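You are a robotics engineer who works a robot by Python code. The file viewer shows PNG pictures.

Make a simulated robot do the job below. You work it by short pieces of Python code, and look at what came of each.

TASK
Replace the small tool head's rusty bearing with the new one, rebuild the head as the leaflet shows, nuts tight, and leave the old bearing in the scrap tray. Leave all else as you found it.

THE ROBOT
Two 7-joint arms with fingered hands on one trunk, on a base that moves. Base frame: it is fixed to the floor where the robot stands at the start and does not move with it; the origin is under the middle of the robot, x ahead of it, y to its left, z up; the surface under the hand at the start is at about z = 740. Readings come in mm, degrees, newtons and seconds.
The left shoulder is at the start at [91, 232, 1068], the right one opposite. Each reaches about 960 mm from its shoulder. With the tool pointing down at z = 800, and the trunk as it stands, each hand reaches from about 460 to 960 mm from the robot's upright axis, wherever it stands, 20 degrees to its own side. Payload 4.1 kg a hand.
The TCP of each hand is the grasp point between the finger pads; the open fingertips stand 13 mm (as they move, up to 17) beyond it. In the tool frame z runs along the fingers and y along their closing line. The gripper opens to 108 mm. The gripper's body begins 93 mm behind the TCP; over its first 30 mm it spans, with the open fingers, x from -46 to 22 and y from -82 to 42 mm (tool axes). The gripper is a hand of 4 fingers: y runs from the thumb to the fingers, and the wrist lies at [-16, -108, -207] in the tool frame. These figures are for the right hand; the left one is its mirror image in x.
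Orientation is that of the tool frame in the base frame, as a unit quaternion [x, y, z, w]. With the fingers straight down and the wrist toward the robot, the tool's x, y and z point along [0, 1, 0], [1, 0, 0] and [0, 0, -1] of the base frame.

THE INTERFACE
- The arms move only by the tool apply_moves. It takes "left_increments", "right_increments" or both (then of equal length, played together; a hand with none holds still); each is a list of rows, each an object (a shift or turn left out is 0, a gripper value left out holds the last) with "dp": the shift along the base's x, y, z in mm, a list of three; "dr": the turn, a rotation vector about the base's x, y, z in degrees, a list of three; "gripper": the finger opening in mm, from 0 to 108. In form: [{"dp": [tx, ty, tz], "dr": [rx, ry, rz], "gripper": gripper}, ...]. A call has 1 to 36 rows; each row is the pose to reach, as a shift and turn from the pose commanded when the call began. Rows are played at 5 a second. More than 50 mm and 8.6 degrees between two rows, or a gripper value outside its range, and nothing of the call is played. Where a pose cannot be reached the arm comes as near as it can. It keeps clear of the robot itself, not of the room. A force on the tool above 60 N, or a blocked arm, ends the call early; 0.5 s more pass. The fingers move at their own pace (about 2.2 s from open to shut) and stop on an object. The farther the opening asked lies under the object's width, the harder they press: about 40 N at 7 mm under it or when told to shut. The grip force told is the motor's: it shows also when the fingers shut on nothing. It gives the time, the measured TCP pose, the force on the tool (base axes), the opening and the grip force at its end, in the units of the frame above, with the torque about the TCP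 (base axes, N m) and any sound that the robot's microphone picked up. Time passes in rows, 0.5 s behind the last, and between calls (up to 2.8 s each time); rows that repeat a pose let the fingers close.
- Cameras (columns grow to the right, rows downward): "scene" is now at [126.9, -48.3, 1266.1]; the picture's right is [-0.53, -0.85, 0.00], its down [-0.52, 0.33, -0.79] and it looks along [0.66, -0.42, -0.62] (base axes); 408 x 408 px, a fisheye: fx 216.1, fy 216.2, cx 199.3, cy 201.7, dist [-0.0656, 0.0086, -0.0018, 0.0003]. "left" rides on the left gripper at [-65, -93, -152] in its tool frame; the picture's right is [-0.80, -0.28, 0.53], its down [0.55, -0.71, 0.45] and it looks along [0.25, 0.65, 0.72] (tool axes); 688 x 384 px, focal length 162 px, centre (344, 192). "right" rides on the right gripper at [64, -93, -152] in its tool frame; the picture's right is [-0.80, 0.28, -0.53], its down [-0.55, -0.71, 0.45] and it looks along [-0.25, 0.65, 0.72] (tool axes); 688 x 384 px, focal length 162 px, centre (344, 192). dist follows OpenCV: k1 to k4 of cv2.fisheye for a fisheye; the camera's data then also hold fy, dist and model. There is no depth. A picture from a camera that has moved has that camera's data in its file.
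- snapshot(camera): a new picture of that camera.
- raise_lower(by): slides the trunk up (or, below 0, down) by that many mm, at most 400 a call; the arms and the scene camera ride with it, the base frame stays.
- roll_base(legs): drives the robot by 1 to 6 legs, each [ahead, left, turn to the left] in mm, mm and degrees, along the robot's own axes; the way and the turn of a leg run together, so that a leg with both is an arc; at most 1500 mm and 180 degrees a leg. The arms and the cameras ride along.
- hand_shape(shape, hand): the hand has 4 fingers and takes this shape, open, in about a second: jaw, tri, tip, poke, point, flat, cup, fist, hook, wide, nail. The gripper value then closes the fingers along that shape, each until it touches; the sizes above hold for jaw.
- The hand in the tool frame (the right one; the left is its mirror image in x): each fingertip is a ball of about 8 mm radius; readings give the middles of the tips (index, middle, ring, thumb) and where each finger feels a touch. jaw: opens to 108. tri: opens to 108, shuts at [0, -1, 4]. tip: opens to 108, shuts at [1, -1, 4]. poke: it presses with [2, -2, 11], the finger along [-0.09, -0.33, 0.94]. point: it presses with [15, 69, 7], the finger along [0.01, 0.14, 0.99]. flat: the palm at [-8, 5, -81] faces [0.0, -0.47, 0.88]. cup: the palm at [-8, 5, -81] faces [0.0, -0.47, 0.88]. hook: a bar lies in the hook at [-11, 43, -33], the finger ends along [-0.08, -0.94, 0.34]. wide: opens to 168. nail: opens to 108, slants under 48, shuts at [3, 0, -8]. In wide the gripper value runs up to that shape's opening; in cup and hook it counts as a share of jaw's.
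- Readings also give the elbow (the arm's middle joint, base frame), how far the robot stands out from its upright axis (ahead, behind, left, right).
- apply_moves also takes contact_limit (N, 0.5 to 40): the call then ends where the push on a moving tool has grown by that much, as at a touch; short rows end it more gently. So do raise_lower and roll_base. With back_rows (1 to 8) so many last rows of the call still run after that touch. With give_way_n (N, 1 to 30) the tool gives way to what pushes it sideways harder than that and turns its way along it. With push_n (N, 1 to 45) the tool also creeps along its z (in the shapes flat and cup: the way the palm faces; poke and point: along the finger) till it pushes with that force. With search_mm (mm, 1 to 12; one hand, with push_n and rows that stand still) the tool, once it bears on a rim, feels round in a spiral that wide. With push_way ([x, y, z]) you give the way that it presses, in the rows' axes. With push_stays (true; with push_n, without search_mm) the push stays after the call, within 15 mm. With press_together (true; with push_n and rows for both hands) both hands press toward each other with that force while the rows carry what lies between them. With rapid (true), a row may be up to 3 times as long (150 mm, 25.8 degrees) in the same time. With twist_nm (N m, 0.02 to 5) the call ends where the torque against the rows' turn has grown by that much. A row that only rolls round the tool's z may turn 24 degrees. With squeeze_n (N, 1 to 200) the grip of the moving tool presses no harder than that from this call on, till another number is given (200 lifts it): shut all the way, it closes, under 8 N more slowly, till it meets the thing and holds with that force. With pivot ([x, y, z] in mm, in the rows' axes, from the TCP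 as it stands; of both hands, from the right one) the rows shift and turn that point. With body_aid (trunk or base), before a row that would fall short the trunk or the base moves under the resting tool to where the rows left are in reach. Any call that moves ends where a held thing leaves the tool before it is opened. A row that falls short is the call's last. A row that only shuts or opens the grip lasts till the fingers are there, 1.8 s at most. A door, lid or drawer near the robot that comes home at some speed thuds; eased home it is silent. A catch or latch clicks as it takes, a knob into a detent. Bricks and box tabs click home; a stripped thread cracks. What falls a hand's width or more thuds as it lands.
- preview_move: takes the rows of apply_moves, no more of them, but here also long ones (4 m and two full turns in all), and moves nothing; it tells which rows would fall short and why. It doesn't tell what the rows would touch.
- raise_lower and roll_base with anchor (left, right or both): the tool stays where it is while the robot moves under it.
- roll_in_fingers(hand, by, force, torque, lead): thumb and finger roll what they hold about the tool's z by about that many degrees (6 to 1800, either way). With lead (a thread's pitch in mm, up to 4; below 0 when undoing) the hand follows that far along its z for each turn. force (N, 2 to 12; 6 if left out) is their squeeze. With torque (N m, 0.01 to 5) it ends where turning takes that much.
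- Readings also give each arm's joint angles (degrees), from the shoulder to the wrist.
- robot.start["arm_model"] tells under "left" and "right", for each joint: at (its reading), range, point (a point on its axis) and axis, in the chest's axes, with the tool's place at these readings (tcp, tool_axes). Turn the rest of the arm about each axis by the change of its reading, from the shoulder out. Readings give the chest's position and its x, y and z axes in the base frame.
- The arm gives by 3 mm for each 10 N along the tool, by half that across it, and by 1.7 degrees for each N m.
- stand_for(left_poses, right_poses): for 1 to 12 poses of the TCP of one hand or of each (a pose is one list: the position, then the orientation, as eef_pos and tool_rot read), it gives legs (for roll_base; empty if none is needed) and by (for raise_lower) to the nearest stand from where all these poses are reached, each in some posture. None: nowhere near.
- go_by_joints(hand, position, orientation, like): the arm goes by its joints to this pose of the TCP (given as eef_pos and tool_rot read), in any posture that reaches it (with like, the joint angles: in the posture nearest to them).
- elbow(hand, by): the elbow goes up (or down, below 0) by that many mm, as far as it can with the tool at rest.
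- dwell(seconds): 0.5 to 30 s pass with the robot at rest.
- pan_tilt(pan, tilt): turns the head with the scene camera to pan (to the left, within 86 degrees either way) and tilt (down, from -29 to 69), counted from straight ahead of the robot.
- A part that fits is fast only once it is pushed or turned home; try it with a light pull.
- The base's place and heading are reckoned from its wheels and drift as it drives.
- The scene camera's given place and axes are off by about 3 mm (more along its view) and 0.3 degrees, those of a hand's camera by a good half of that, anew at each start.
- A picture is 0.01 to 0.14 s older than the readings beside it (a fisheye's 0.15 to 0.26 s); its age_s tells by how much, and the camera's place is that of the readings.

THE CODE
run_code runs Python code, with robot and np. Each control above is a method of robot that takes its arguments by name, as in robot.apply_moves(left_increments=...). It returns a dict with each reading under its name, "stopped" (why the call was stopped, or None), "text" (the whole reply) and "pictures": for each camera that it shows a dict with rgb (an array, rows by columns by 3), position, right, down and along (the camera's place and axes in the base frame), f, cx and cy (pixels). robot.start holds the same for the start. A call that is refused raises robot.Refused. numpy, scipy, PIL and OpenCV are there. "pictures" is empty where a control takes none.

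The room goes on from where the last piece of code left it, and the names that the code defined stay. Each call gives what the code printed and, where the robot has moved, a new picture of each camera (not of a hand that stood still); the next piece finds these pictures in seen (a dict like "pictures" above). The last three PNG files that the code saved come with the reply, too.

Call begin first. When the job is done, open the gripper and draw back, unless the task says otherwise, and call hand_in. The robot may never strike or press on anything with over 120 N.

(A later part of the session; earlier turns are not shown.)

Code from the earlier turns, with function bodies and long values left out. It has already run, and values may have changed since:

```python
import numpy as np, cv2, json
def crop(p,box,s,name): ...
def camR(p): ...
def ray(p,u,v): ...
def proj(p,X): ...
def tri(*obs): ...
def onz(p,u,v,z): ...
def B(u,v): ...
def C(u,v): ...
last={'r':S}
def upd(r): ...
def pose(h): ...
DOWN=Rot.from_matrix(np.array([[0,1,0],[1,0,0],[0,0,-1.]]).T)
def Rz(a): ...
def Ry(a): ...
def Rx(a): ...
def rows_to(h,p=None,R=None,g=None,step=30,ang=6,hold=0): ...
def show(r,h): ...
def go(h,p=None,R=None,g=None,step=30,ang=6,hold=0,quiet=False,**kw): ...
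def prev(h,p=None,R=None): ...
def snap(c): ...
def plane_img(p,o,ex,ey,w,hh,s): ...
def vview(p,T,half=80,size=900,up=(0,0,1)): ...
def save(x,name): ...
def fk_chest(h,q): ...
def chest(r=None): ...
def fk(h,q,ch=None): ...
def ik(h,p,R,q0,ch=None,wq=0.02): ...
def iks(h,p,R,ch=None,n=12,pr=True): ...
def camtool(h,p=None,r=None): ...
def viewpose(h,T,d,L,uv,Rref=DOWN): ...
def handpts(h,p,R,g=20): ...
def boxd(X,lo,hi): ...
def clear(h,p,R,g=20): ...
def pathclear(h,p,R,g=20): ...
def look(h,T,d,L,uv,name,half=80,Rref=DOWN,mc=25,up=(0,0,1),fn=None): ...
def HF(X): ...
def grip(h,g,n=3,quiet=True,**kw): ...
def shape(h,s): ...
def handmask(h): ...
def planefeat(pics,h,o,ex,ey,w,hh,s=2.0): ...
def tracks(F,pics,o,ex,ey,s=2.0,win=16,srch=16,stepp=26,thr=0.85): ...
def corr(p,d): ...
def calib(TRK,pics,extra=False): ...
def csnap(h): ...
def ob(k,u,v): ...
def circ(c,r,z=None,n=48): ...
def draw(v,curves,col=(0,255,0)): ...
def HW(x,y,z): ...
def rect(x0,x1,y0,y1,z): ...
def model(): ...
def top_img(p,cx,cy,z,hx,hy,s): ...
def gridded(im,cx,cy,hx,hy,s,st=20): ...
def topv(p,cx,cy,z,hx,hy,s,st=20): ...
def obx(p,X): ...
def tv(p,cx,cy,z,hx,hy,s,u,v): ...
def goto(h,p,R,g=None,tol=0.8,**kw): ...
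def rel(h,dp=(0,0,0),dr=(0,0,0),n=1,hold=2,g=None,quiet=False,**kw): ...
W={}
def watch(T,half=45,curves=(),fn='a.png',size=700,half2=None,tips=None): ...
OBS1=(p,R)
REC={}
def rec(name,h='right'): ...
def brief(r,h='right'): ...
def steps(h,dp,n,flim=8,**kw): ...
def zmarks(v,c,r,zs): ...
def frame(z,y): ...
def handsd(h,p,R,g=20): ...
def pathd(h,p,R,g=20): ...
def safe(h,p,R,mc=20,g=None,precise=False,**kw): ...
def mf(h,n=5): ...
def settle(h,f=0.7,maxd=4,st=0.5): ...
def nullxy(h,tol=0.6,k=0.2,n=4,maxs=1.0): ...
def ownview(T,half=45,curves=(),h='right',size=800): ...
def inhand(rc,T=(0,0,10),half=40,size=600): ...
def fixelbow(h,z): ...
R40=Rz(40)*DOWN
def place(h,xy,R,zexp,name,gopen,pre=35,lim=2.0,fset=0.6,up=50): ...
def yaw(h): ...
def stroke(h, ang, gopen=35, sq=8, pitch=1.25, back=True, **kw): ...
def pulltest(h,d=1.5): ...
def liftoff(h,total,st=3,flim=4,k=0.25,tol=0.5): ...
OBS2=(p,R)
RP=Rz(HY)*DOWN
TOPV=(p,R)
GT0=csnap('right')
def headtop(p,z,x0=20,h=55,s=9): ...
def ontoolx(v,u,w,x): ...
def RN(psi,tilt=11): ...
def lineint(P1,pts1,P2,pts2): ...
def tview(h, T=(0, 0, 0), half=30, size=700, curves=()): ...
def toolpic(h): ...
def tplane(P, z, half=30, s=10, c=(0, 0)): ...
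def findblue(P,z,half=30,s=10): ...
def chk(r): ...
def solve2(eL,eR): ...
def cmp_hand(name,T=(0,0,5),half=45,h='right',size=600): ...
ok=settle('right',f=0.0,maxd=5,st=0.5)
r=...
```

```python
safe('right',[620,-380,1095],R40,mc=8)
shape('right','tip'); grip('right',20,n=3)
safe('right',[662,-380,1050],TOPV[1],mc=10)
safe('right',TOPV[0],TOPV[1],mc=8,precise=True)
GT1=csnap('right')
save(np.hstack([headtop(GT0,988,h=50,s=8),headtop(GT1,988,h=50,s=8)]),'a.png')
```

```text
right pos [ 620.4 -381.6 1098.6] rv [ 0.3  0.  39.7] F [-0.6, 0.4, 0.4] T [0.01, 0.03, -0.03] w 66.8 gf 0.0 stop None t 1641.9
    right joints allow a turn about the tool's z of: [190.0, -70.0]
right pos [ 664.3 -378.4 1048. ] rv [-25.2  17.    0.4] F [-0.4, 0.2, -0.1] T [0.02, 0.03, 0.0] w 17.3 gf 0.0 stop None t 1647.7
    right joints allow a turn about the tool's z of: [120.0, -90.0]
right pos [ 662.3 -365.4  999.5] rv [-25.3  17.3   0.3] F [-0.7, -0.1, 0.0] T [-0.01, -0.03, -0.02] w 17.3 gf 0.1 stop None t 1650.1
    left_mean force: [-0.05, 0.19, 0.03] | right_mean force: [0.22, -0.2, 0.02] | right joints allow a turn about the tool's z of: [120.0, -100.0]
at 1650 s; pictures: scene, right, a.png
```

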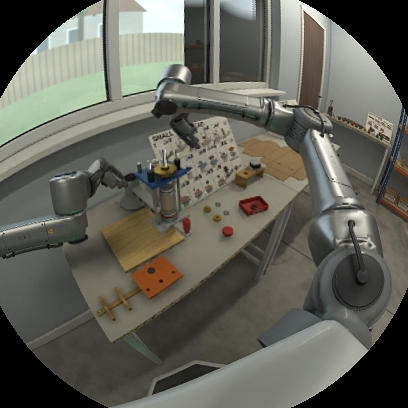

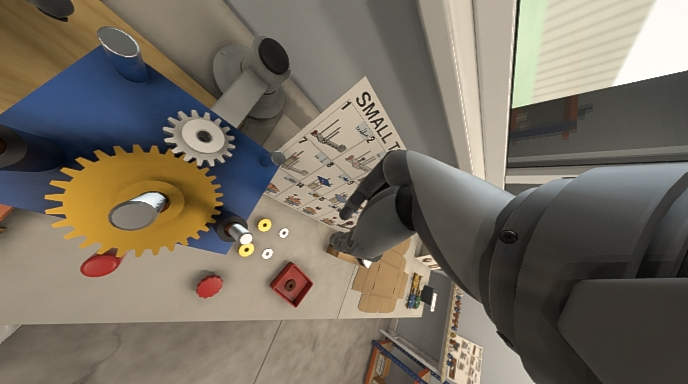

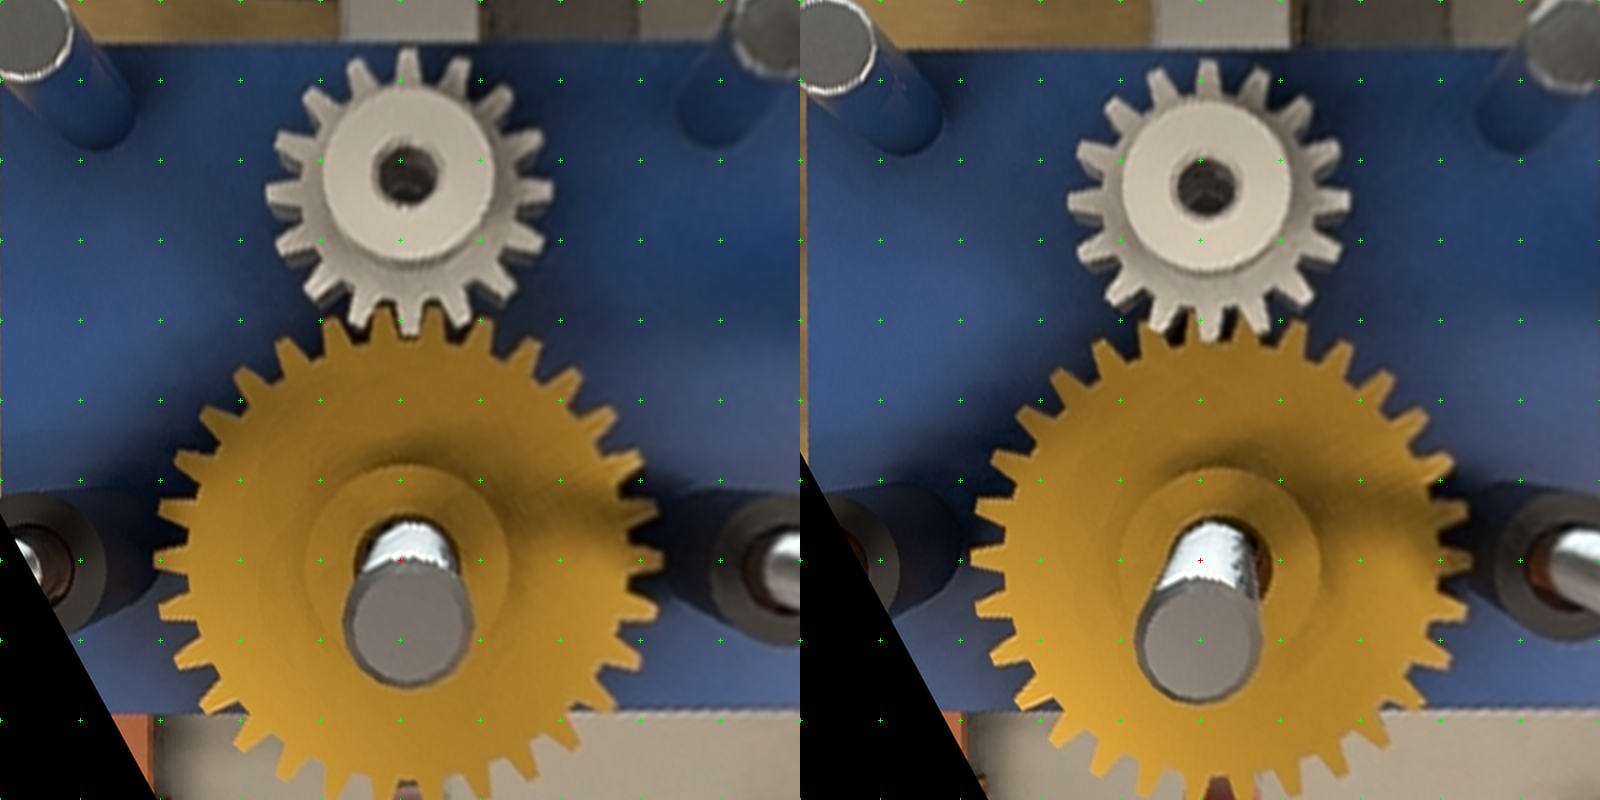

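```python
safe('right',[640,-430,1020],TOPV[1],mc=8)
safe('right',[620,-440,970],OBS2[1],mc=10)
safe('right',OBS2[0],OBS2[1],mc=10,precise=True)
safe('left',[620,-40,980],OBS1[1],mc=10)
safe('left',[500,-40,950],RP,mc=15)
shape('left','jaw'); grip('left',108,n=6)
safe('left',[461,-112,830],RP,mc=5)
print(last['r']['left_joint angles'])
goto('left',[455.5,-117.3,795],RP)
W['left']=csnap('left')
def platerect(p,R,z):
    return np.array([p+R.apply([a,b,0])*[1,1,0]+[0,0,z-p[2]] for a,b in ((-58,48.5),(58,48.5),(58,-47.5),(-58,-47.5),(-58,48.5))])
save(np.hstack([topv(REC['plate_rack']['own'],455,-117,760,75,75,5),topv(W['left'],455,-117,760,75,75,5)]),'a.png')
```

```text
right pos [ 641.7 -429.6 1020. ] rv [-25.5  17.    0.2] F [-0.5, -0.7, 0.0] T [0.0, 0.01, 0.03] w 17.3 gf 0.0 stop None t 1651.3
    right joints allow a turn about the tool's z of: [130.0, -100.0]
right pos [ 619.5 -441.1  968.8] rv [ 37.9 -13.9   5.3] F [0.9, 0.2, -0.3] T [-0.03, -0.02, 0.01] w 17.6 gf 0.1 stop None t 1654.4
    right joints allow a turn about the tool's z of: [0.0, -110.0]
right pos [ 665.1 -346.1  933.5] rv [ 37.7 -13.4   5.5] F [0.0, -0.3, -0.4] T [-0.02, -0.01, 0.01] w 17.6 gf 0.0 stop None t 1657.6
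    left_mean force: [-0.16, -0.1, 0.08] | right_mean force: [-0.01, 0.15, 0.08] | right joints allow a turn about the tool's z of: [0.0, 0.0]
left pos [619.3 -40.7 978. ] rv [-40.  -17.1  -4.7] F [1.0, 0.0, 0.6] T [0.01, 0.02, 0.0] w 15.1 gf 0.0 stop None t 1659.1
    left joints allow a turn about the tool's z of: [360.0, -80.0]
left pos [501.6 -40.6 951.9] rv [-0.1 -0.2 10.9] F [0.3, 0.5, 0.7] T [0.01, -0.01, -0.01] w 15.1 gf 0.1 stop None t 1662.1
    left joints allow a turn about the tool's z of: [280.0, -90.0]
left pos [ 460.1 -111.4  827.9] rv [ 0.2 -0.2 10.4] F [-0.9, 0.3, 0.2] T [-0.01, 0.0, 0.02] w 105.9 gf 0.1 stop None t 1665.9
    left joints allow a turn about the tool's z of: [100.0, -40.0]
[104.4, 19.4, -93.5, 127.9, 65.2, -94.2, 142.6]
left pos [ 454.3 -117.8  795.3] rv [ 0.3 -0.2 10.4] F [-0.7, -1.2, 0.2] T [0.01, 0.0, 0.02] w 105.9 gf 0.1 stop None t 1668.3
    left_mean force: [0.5, -0.2, 0.61] | right_mean force: [0.29, -0.02, -0.02] | left joints allow a turn about the tool's z of: [180.0, -40.0]
at 1668 s; pictures: scene, right, left, a.png
```

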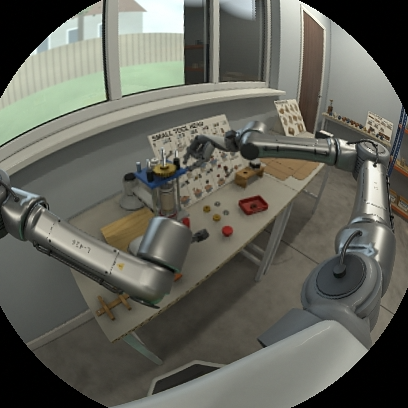

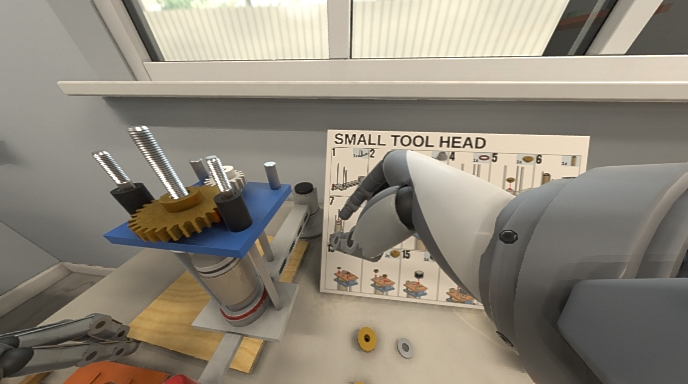

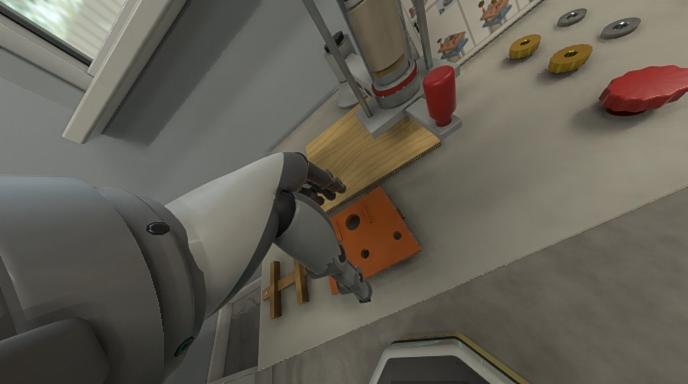

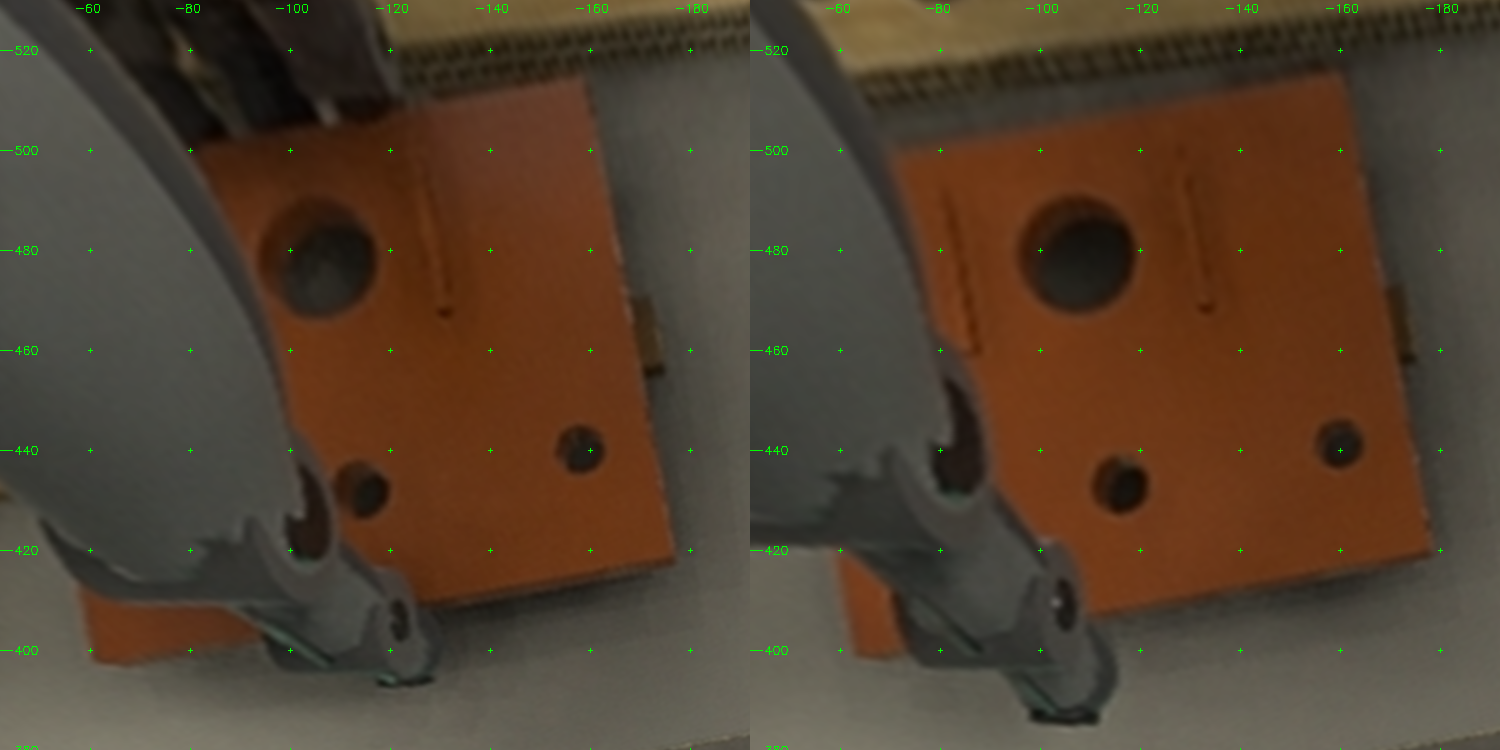

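```python
goto('left',[456,-118.2,778],RP)
r=rel('left',(0,0,-18),n=6,hold=3,contact_limit=2.5,quiet=True); brief(r,'left'); print(r.get('left_touch'))
save(cmp_hand('plate_rack',T=(-15,0,0),half=65,h='left'),'a.png')
```

```text
left pos [ 456.5 -118.4  778.3] rv [ 0.2  0.2 10.9] F [-0.1, -0.2, 0.7] T [0.0, -0.01, 0.0] w 105.9 gf 0.0 stop None t 1670.6
    left_mean force: [0.04, -0.08, 0.08] | right_mean force: [0.31, 0.08, 0.13] | left joints allow a turn about the tool's z of: [200.0, -40.0]
[ 456.  -115.9  761.6] F [-0.11, 0.47, 0.02] T [0.01, -0.01, -0.01] w 105.9 gf 0.0  
None
at 1673 s; pictures: scene, left, a.png
```

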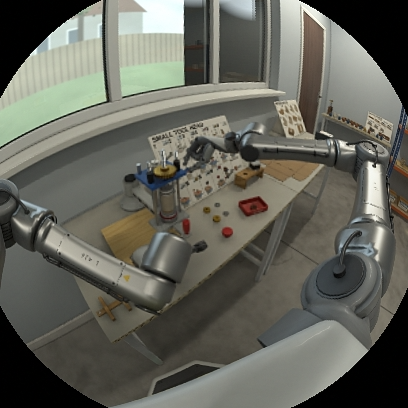

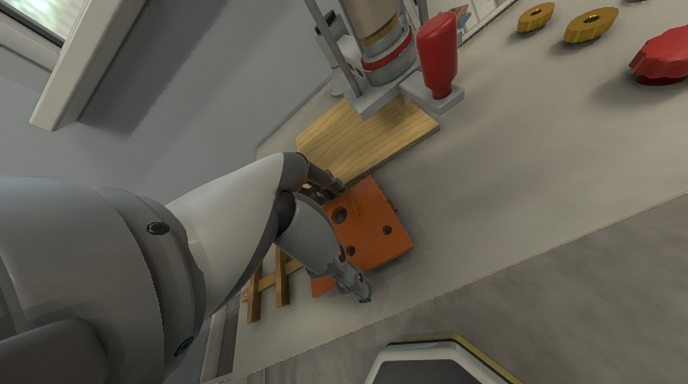

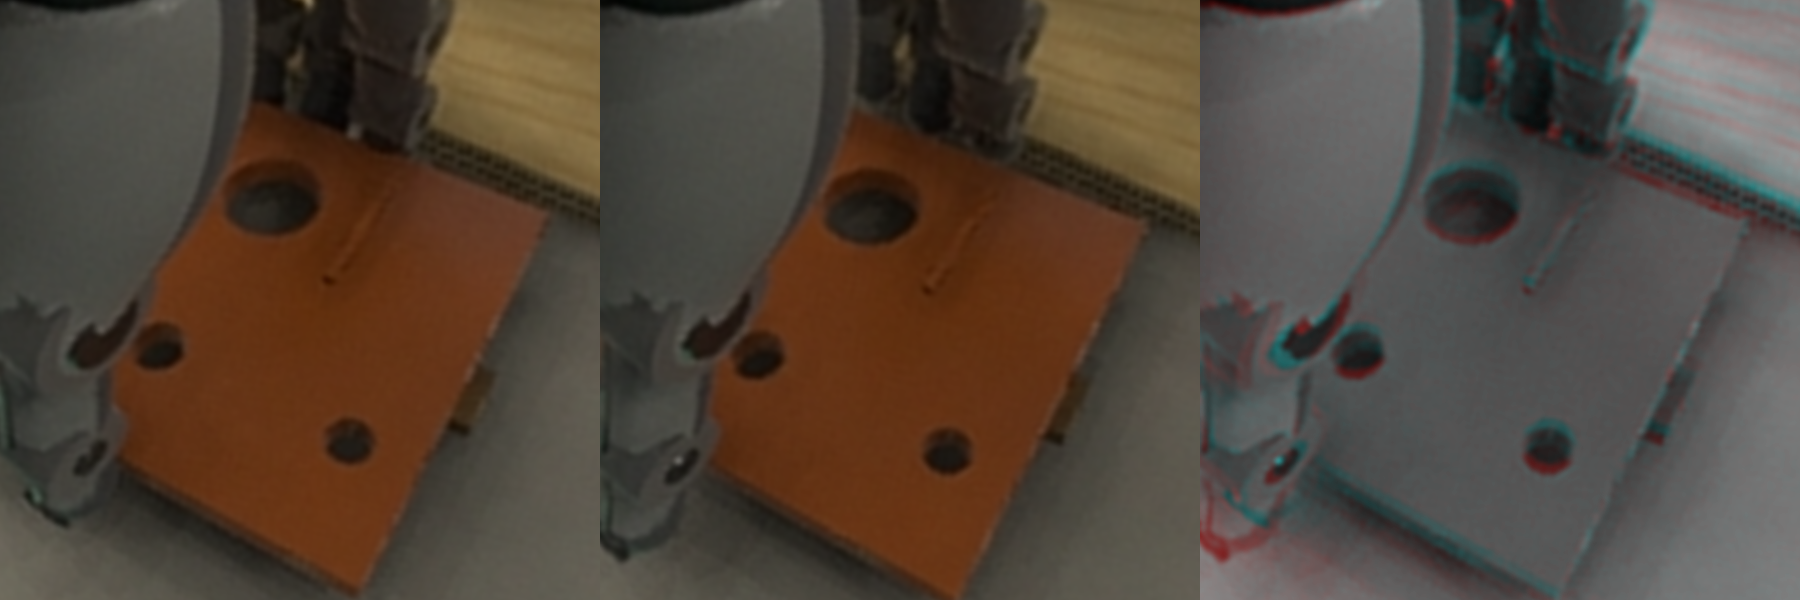

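```python
r=rel('left',(-0.6,0,-2),n=2,hold=3,contact_limit=2.5,quiet=True); brief(r,'left'); print(r.get('left_touch'))
a=cmp_hand('plate_rack',T=(-15,0,0),half=65,h='left')
r=grip('left',0,n=6,squeeze_n=20); brief(r,'left'); print(r.get('left_touch'))
r=rel('left',(0,0,10),n=3,hold=3,quiet=True); brief(r,'left'); print(r.get('left_touch'))
b=cmp_hand('plate_free',T=(-15,0,0),half=65,h='left')
save(np.vstack([a,b]),'a.png')
```

```text
[ 454.3 -117.1  759.9] F [0.15, 0.16, 0.27] T [-0.03, 0.0, -0.02] w 105.9 gf 0.0  
None
[ 454.3 -117.1  760.1] F [-0.21, -0.24, 0.19] T [-0.01, 0.07, 0.01] w 95.1 gf 20.5  
[[-9.0, 49.6, -2.4], [9.5, 48.5, 3.6], [28.1, 48.9, 0.3], [5.9, -46.8, 1.0]]
[ 455.8 -117.6  769.5] F [0.09, 0.2, -2.23] T [-0.04, 0.03, -0.01] w 93.9 gf 20.1  
[[-8.7, 49.3, -3.1], [10.1, 48.2, 4.0], [26.3, 48.9, -0.6], [5.9, -46.8, 1.2]]
at 1678 s; pictures: scene, left, a.png
```

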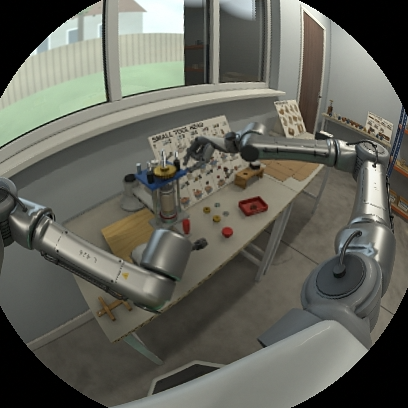

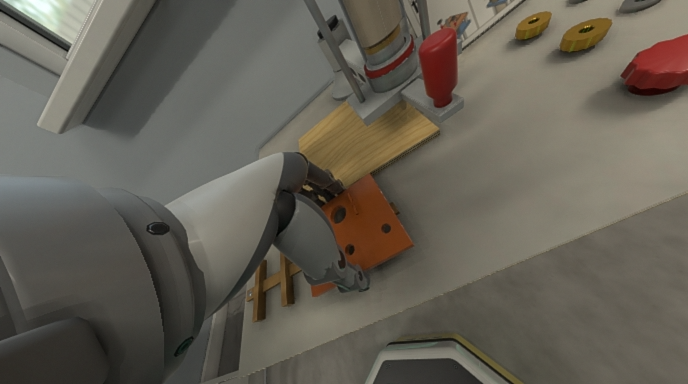

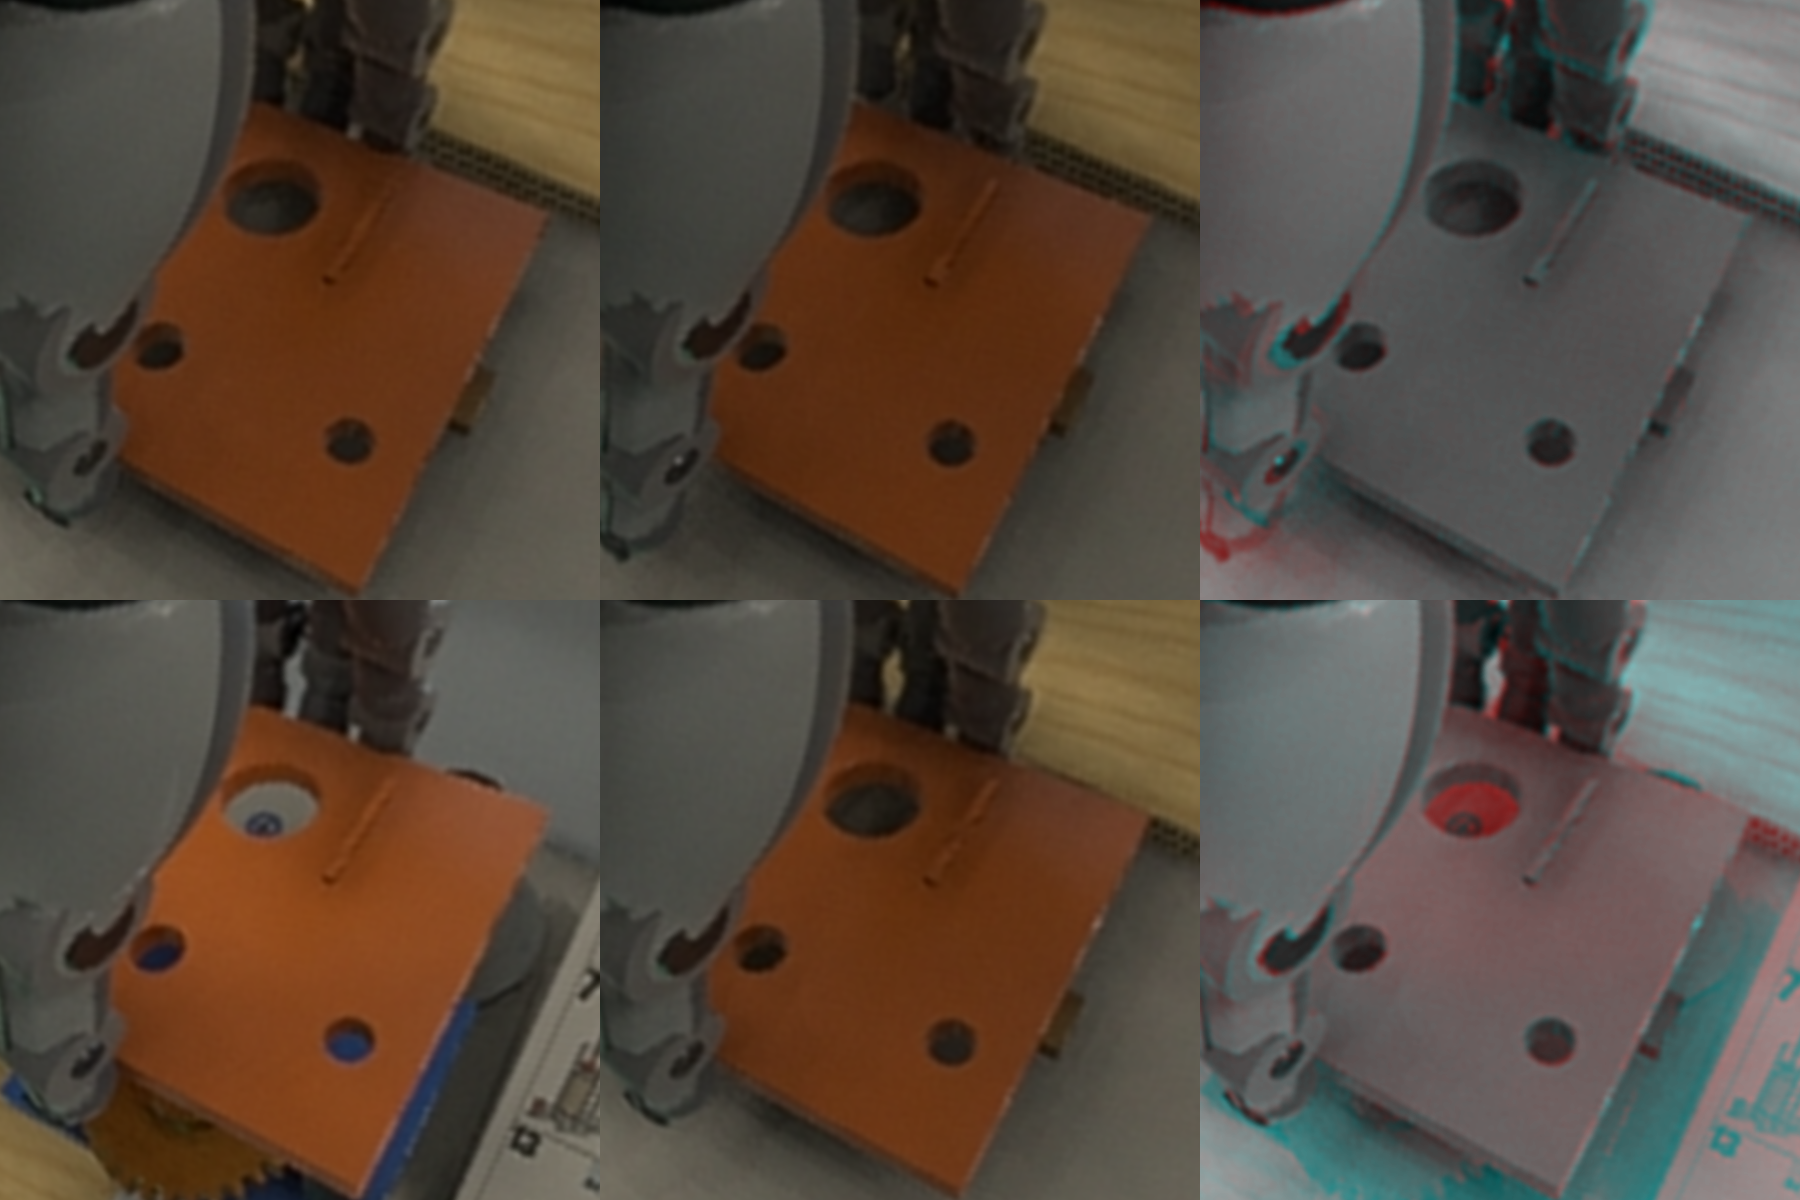

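```python
chk(go('left',[461,-112,830],RP,step=15,quiet=True))
chk(go('left',[500,-50,950],RP,step=25,quiet=True))
chk(go('left',[580,-60,1090],RP,step=25,quiet=True))
chk(go('left',[620.6,-233.6,1090],RP,step=22,quiet=True))
goto('left',[620.6,-233.6,1062],REC['plate_free']['R'])
def cmp_view(name,key,h,T,half=60,size=600):
    a=vview(REC[name][key],T,half,size)['rgb']; W[h]=csnap(h); W[h+'v']=vview(W[h],T,half,size); b=W[h+'v']['rgb']
    ga=cv2.cvtColor(a,cv2.COLOR_RGB2GRAY).astype(float); gb=cv2.cvtColor(b,cv2.COLOR_RGB2GRAY).astype(float); gb*=ga.mean()/gb.mean()
    return np.hstack([a,b,np.clip(np.dstack([ga,gb,gb])*1.3,0,255).astype(np.uint8)])
save(np.vstack([cmp_hand('plate_free',T=(-15,-20,30),half=75,h='left'),cmp_view('plate_free','oth','right',[600,-240,1040],60)]),'a.png')
```

```text
left pos [ 619.5 -233.3 1063. ] rv [ 0.1 -0.6 10.2] F [0.0, -0.3, -1.8] T [-0.03, 0.01, 0.0] w 91.7 gf 19.9 stop None t 1689.4
    left_mean force: [-0.34, 0.15, -2.06] | left_touch: [[-8.5, 49.1, -1.8], [8.7, 49.2, 3.7], [26.3, 48.8, 1.4], [5.6, -47.0, 0.8]] | right_mean force: [-0.34, -0.04, -0.29] | left joints allow a turn about the tool's z of: [120.0, -20.0]
at 1689 s; pictures: scene, left, a.png
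```

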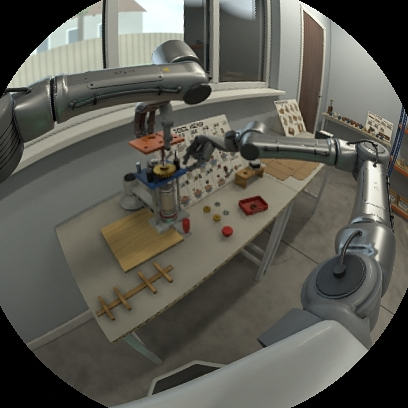

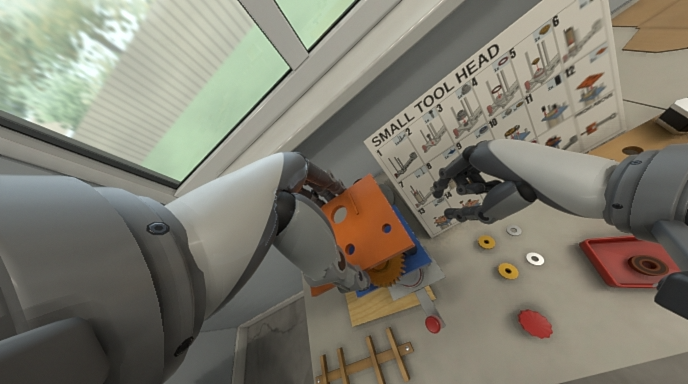

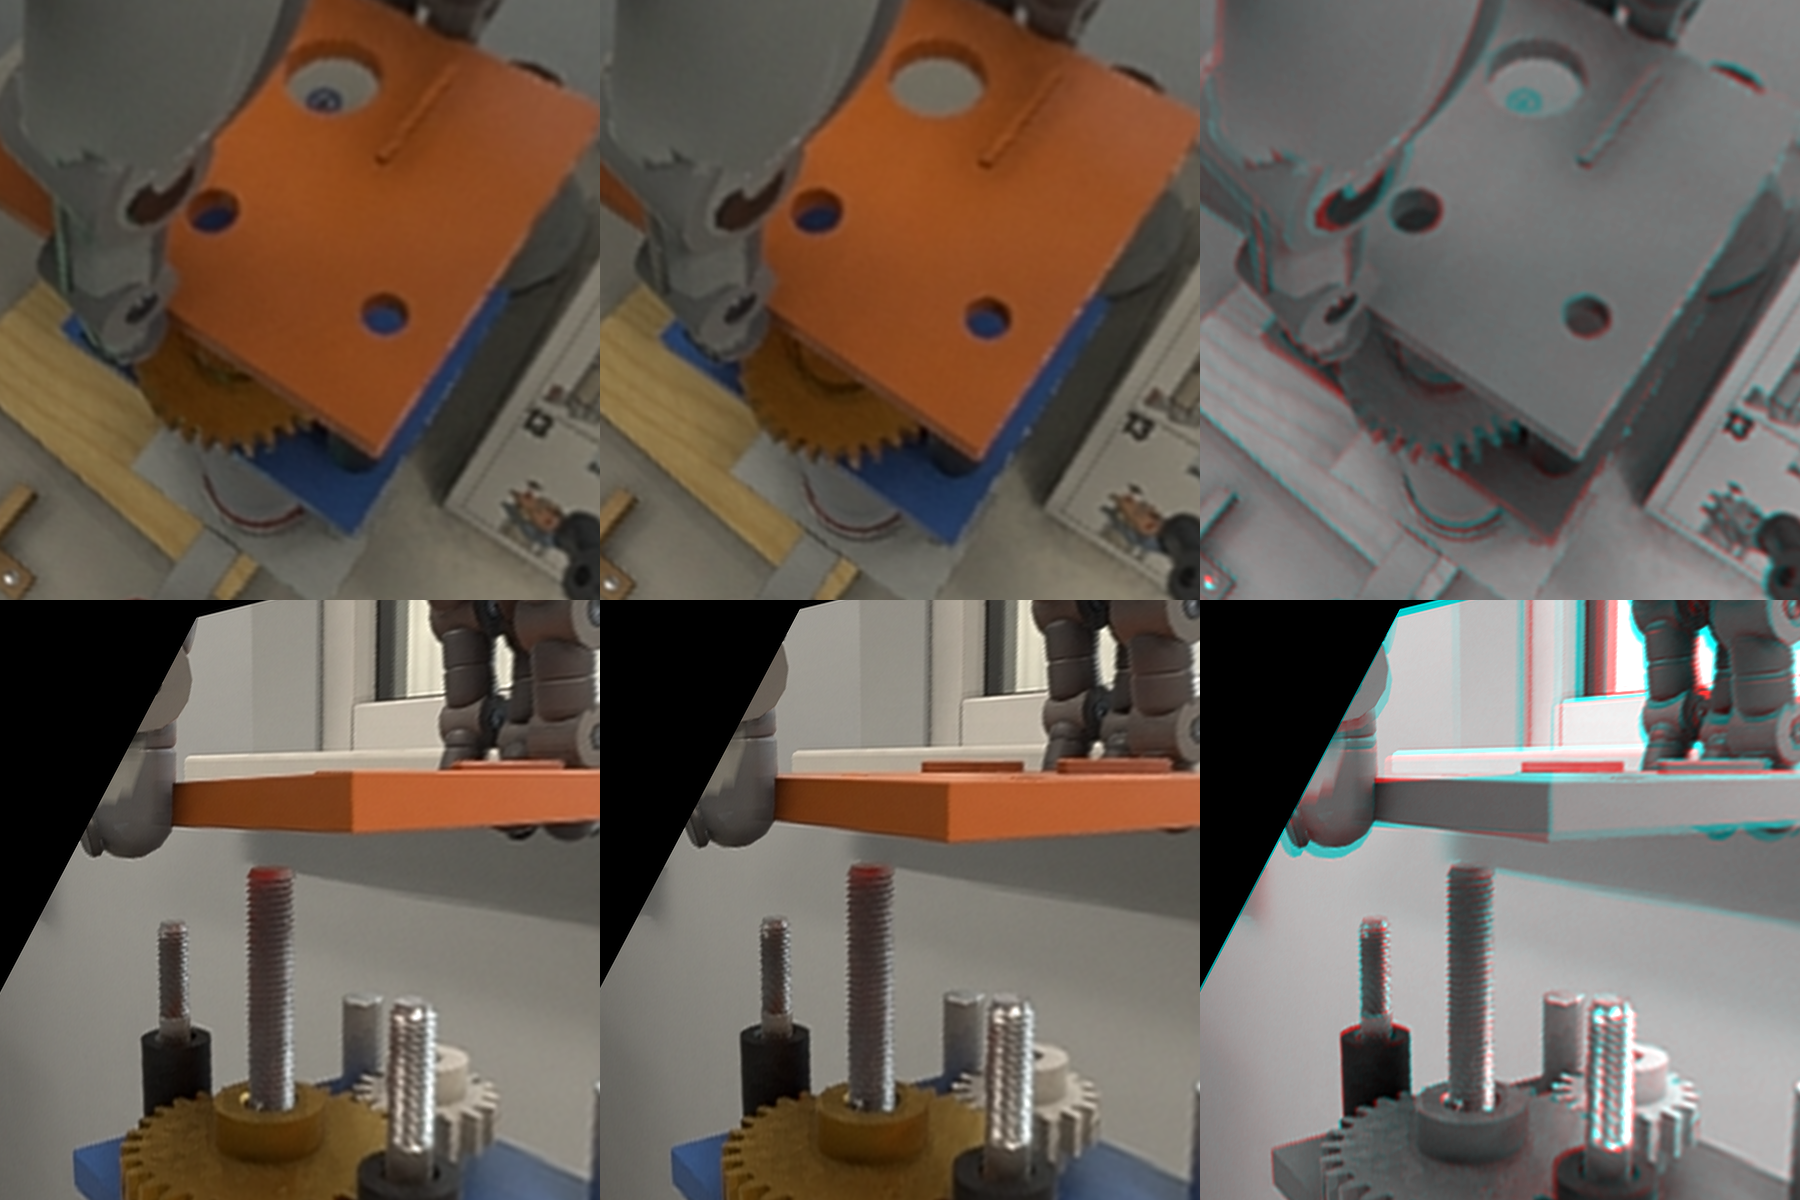

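```python
def platecurves(z,dx=0,dy=0):
    cs=[rect(-24+dx,72+dx,-58+dy,58+dy,z),rect(-24+dx,72+dx,-58+dy,58+dy,z-8)]
    return cs
v=vview(W['right'],[615,-245,1050],95,1400)
v2=vview(REC['plate_free']['oth'],[615,-245,1050],95,1400)
v3=vview(REC['plate_seat']['oth'],[615,-245,1050],95,1400)
cs=platecurves(1063)
save(np.vstack([draw(v,cs)[450:850],draw(v2,cs)[450:850],draw(v3,platecurves(1006.2))[850:1400]]),'a.png')
print(W['right']['position'],REC['plate_free']['oth']['position'])
```

```text
[ 534.1 -390.1 1066.4] [ 532.5 -388.5 1065.5]
at 1689 s; pictures: a.png
```

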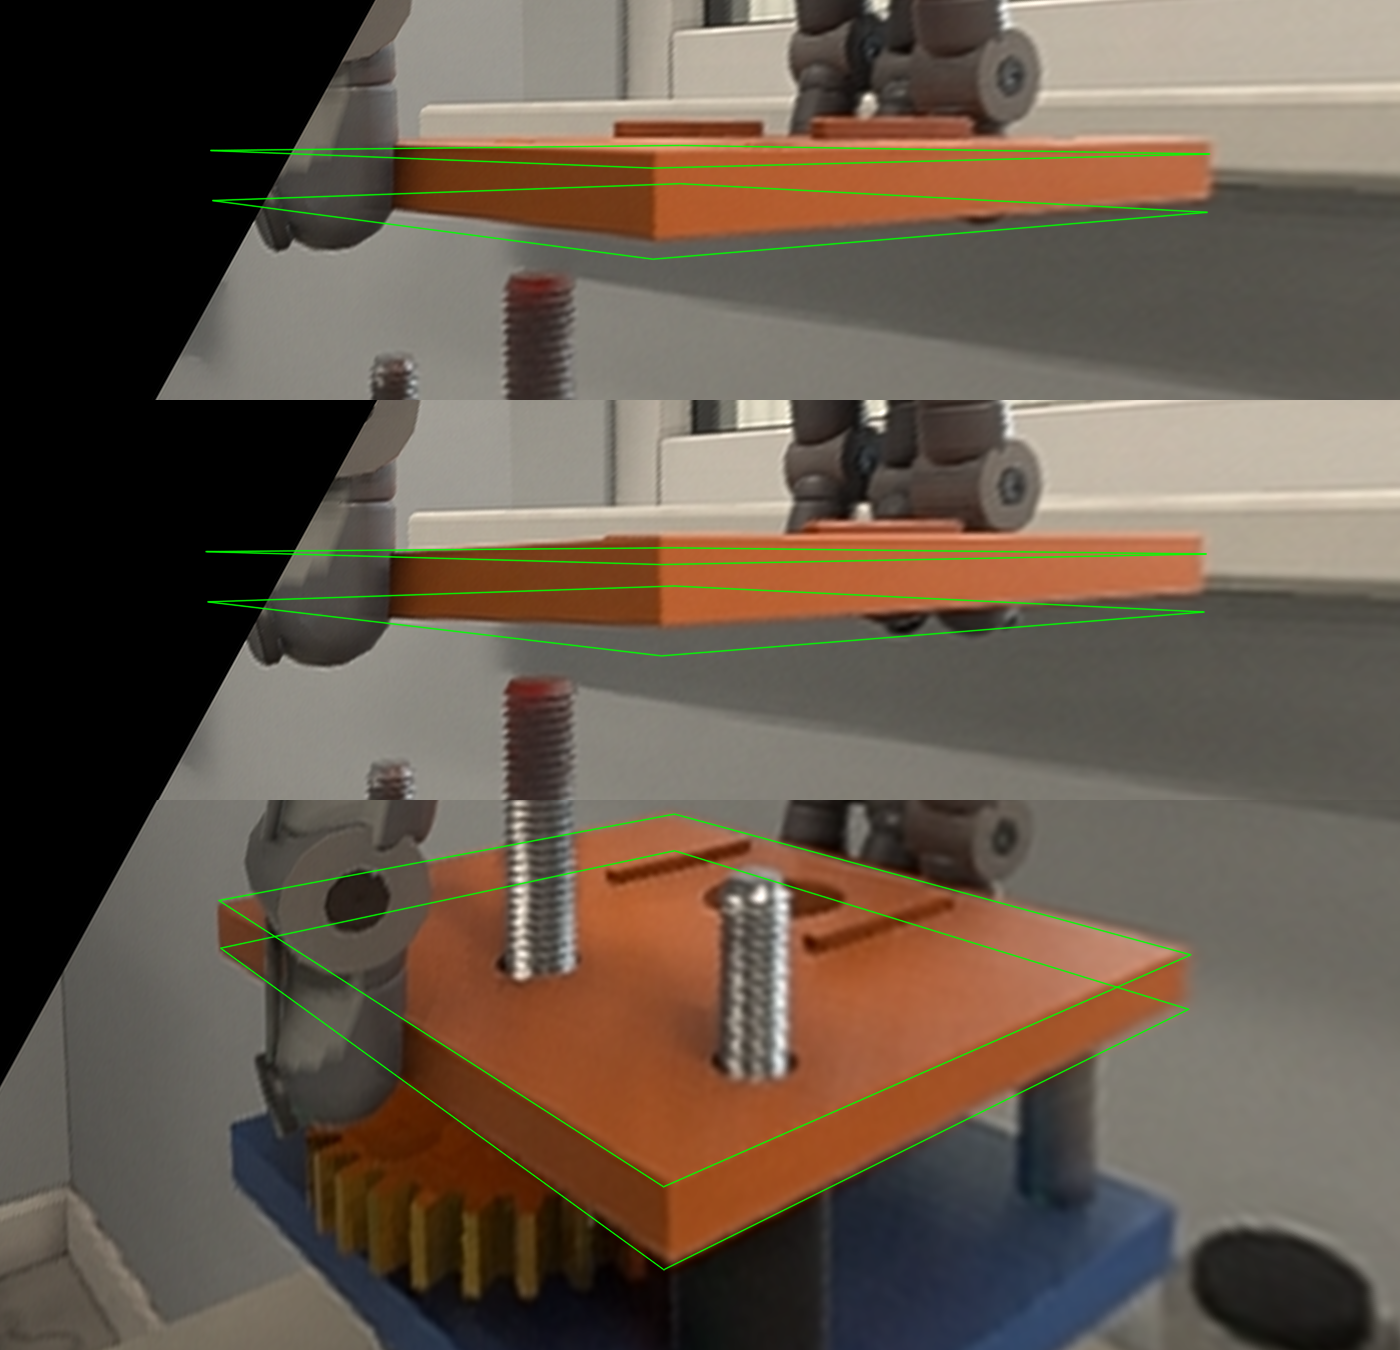

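```python
r=rel('left',(0,0,-7),n=3,hold=2,contact_limit=2,quiet=True); brief(r,'left')
r=rel('left',(0,0,-14),n=14,hold=4,contact_limit=2,quiet=True); brief(r,'left')
save(np.vstack([cmp_hand('plate_32',T=(-15,-20,0),half=60,h='left'),cmp_view('plate_32','oth','right',[600,-240,1030],60)]),'a.png')
```

```text
[ 620.1 -232.  1056.4] F [-0.17, -0.35, -2.05] T [-0.02, -0.01, -0.01] w 92.5 gf 20.2  
[ 619.6 -233.3 1042.6] F [-0.13, -0.2, -2.37] T [-0.04, 0.01, -0.04] w 92.5 gf 20.2
at 1695 s; pictures: scene, left, a.png
```

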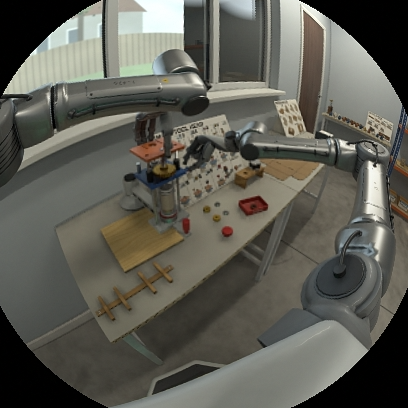

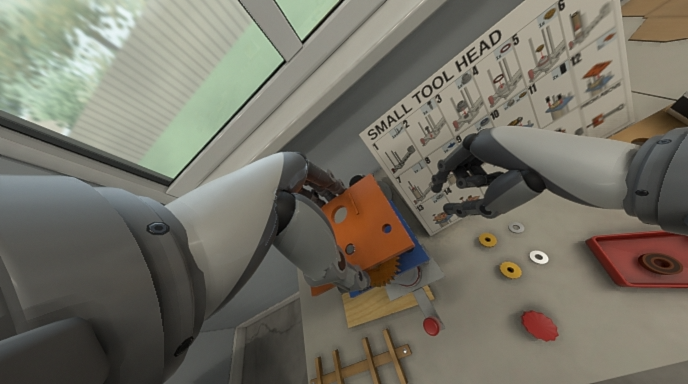

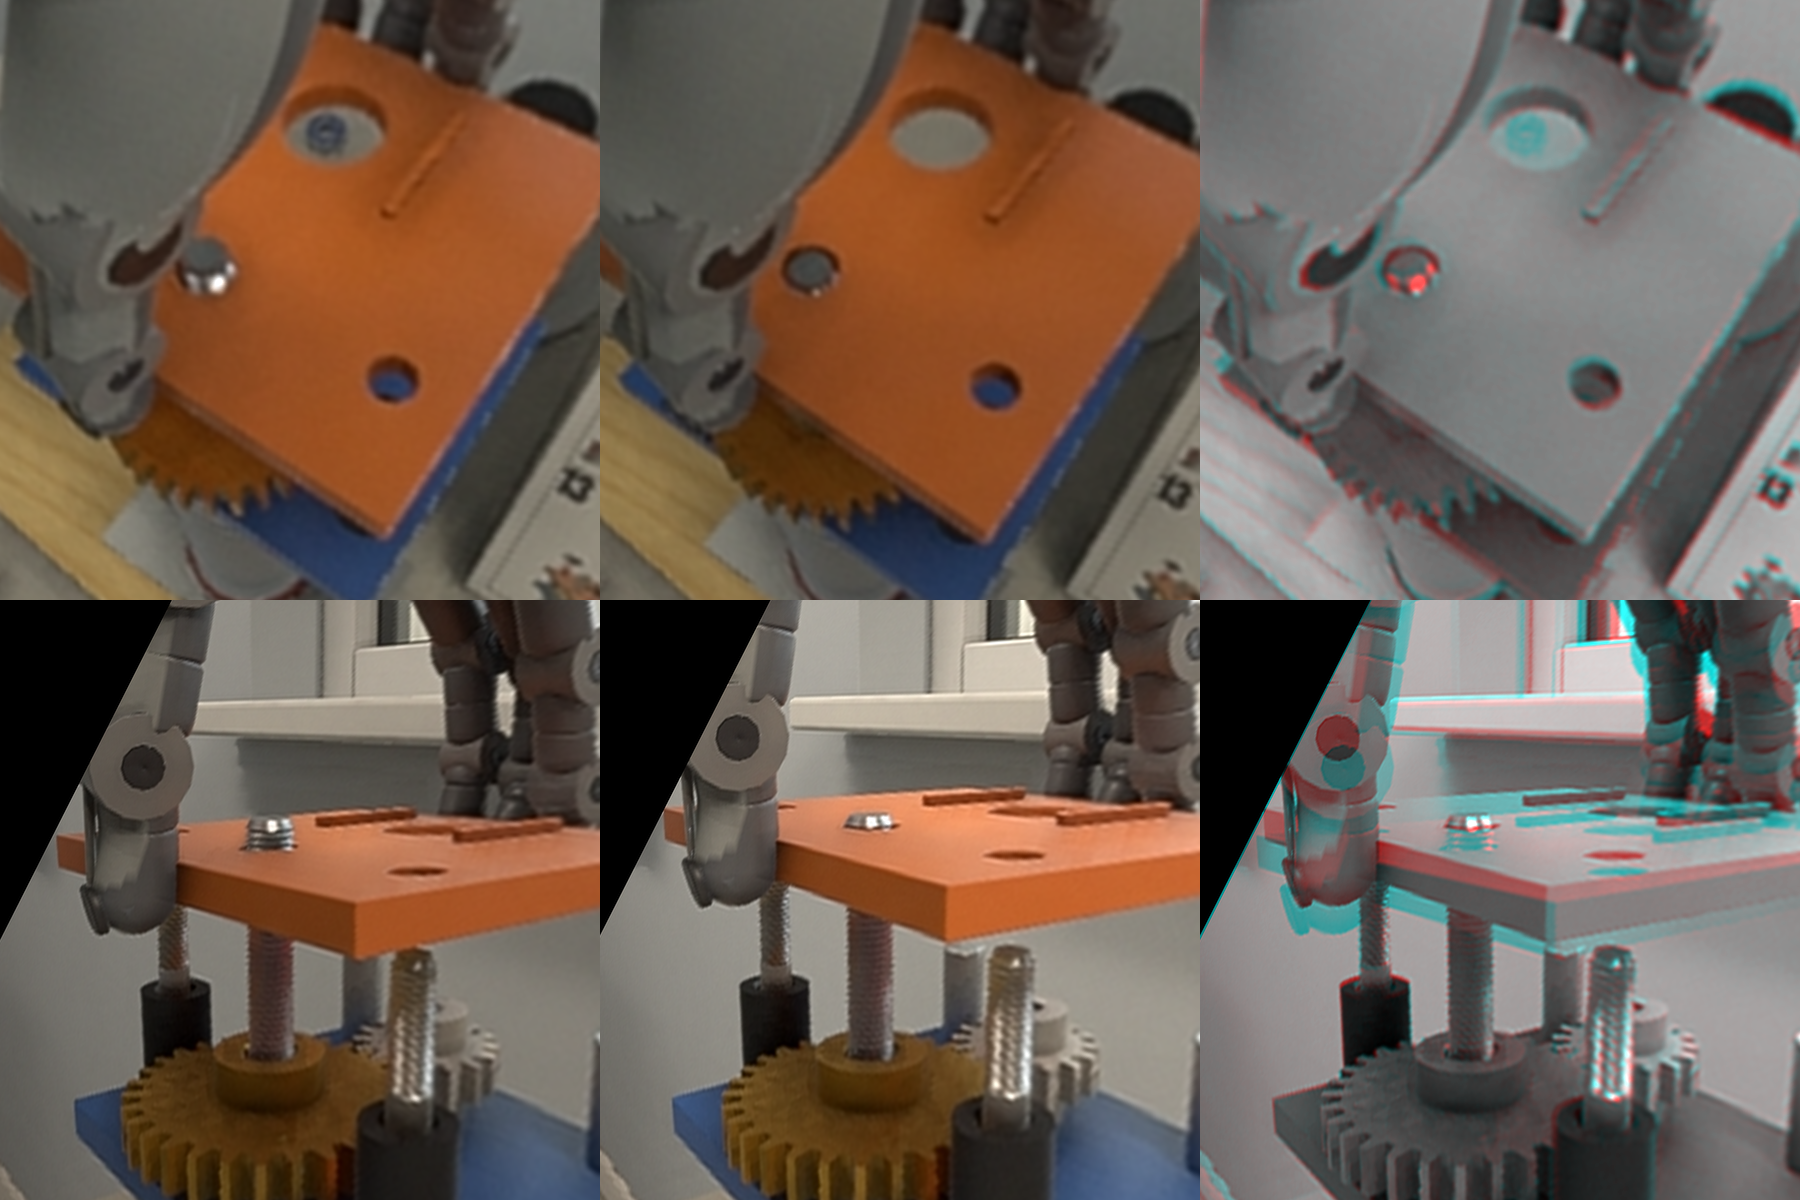

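```python
p,R=pose('left')
r=rel('left',(0,0,-2),(0,0,0.5),n=1,hold=2,pivot=(np.array([595.4,-233.0,p[2]])-p).tolist(),quiet=True); brief(r,'left')
r=rel('left',(0,0,-17),n=17,hold=4,contact_limit=2,quiet=True); brief(r,'left')
save(np.vstack([cmp_hand('plate_16',T=(-15,-20,0),half=60,h='left'),cmp_view('plate_16','oth','right',[600,-240,1020],60)]),'a.png')
```

```text
[ 620.  -232.4 1040.9] F [0.29, -0.27, -2.18] T [-0.01, 0.03, 0.0] w 92.5 gf 20.3  
[ 622.  -232.2 1025. ] F [-0.39, -0.37, -2.08] T [-0.02, -0.01, 0.04] w 92.8 gf 20.0
at 1701 s; pictures: scene, left, a.png
```

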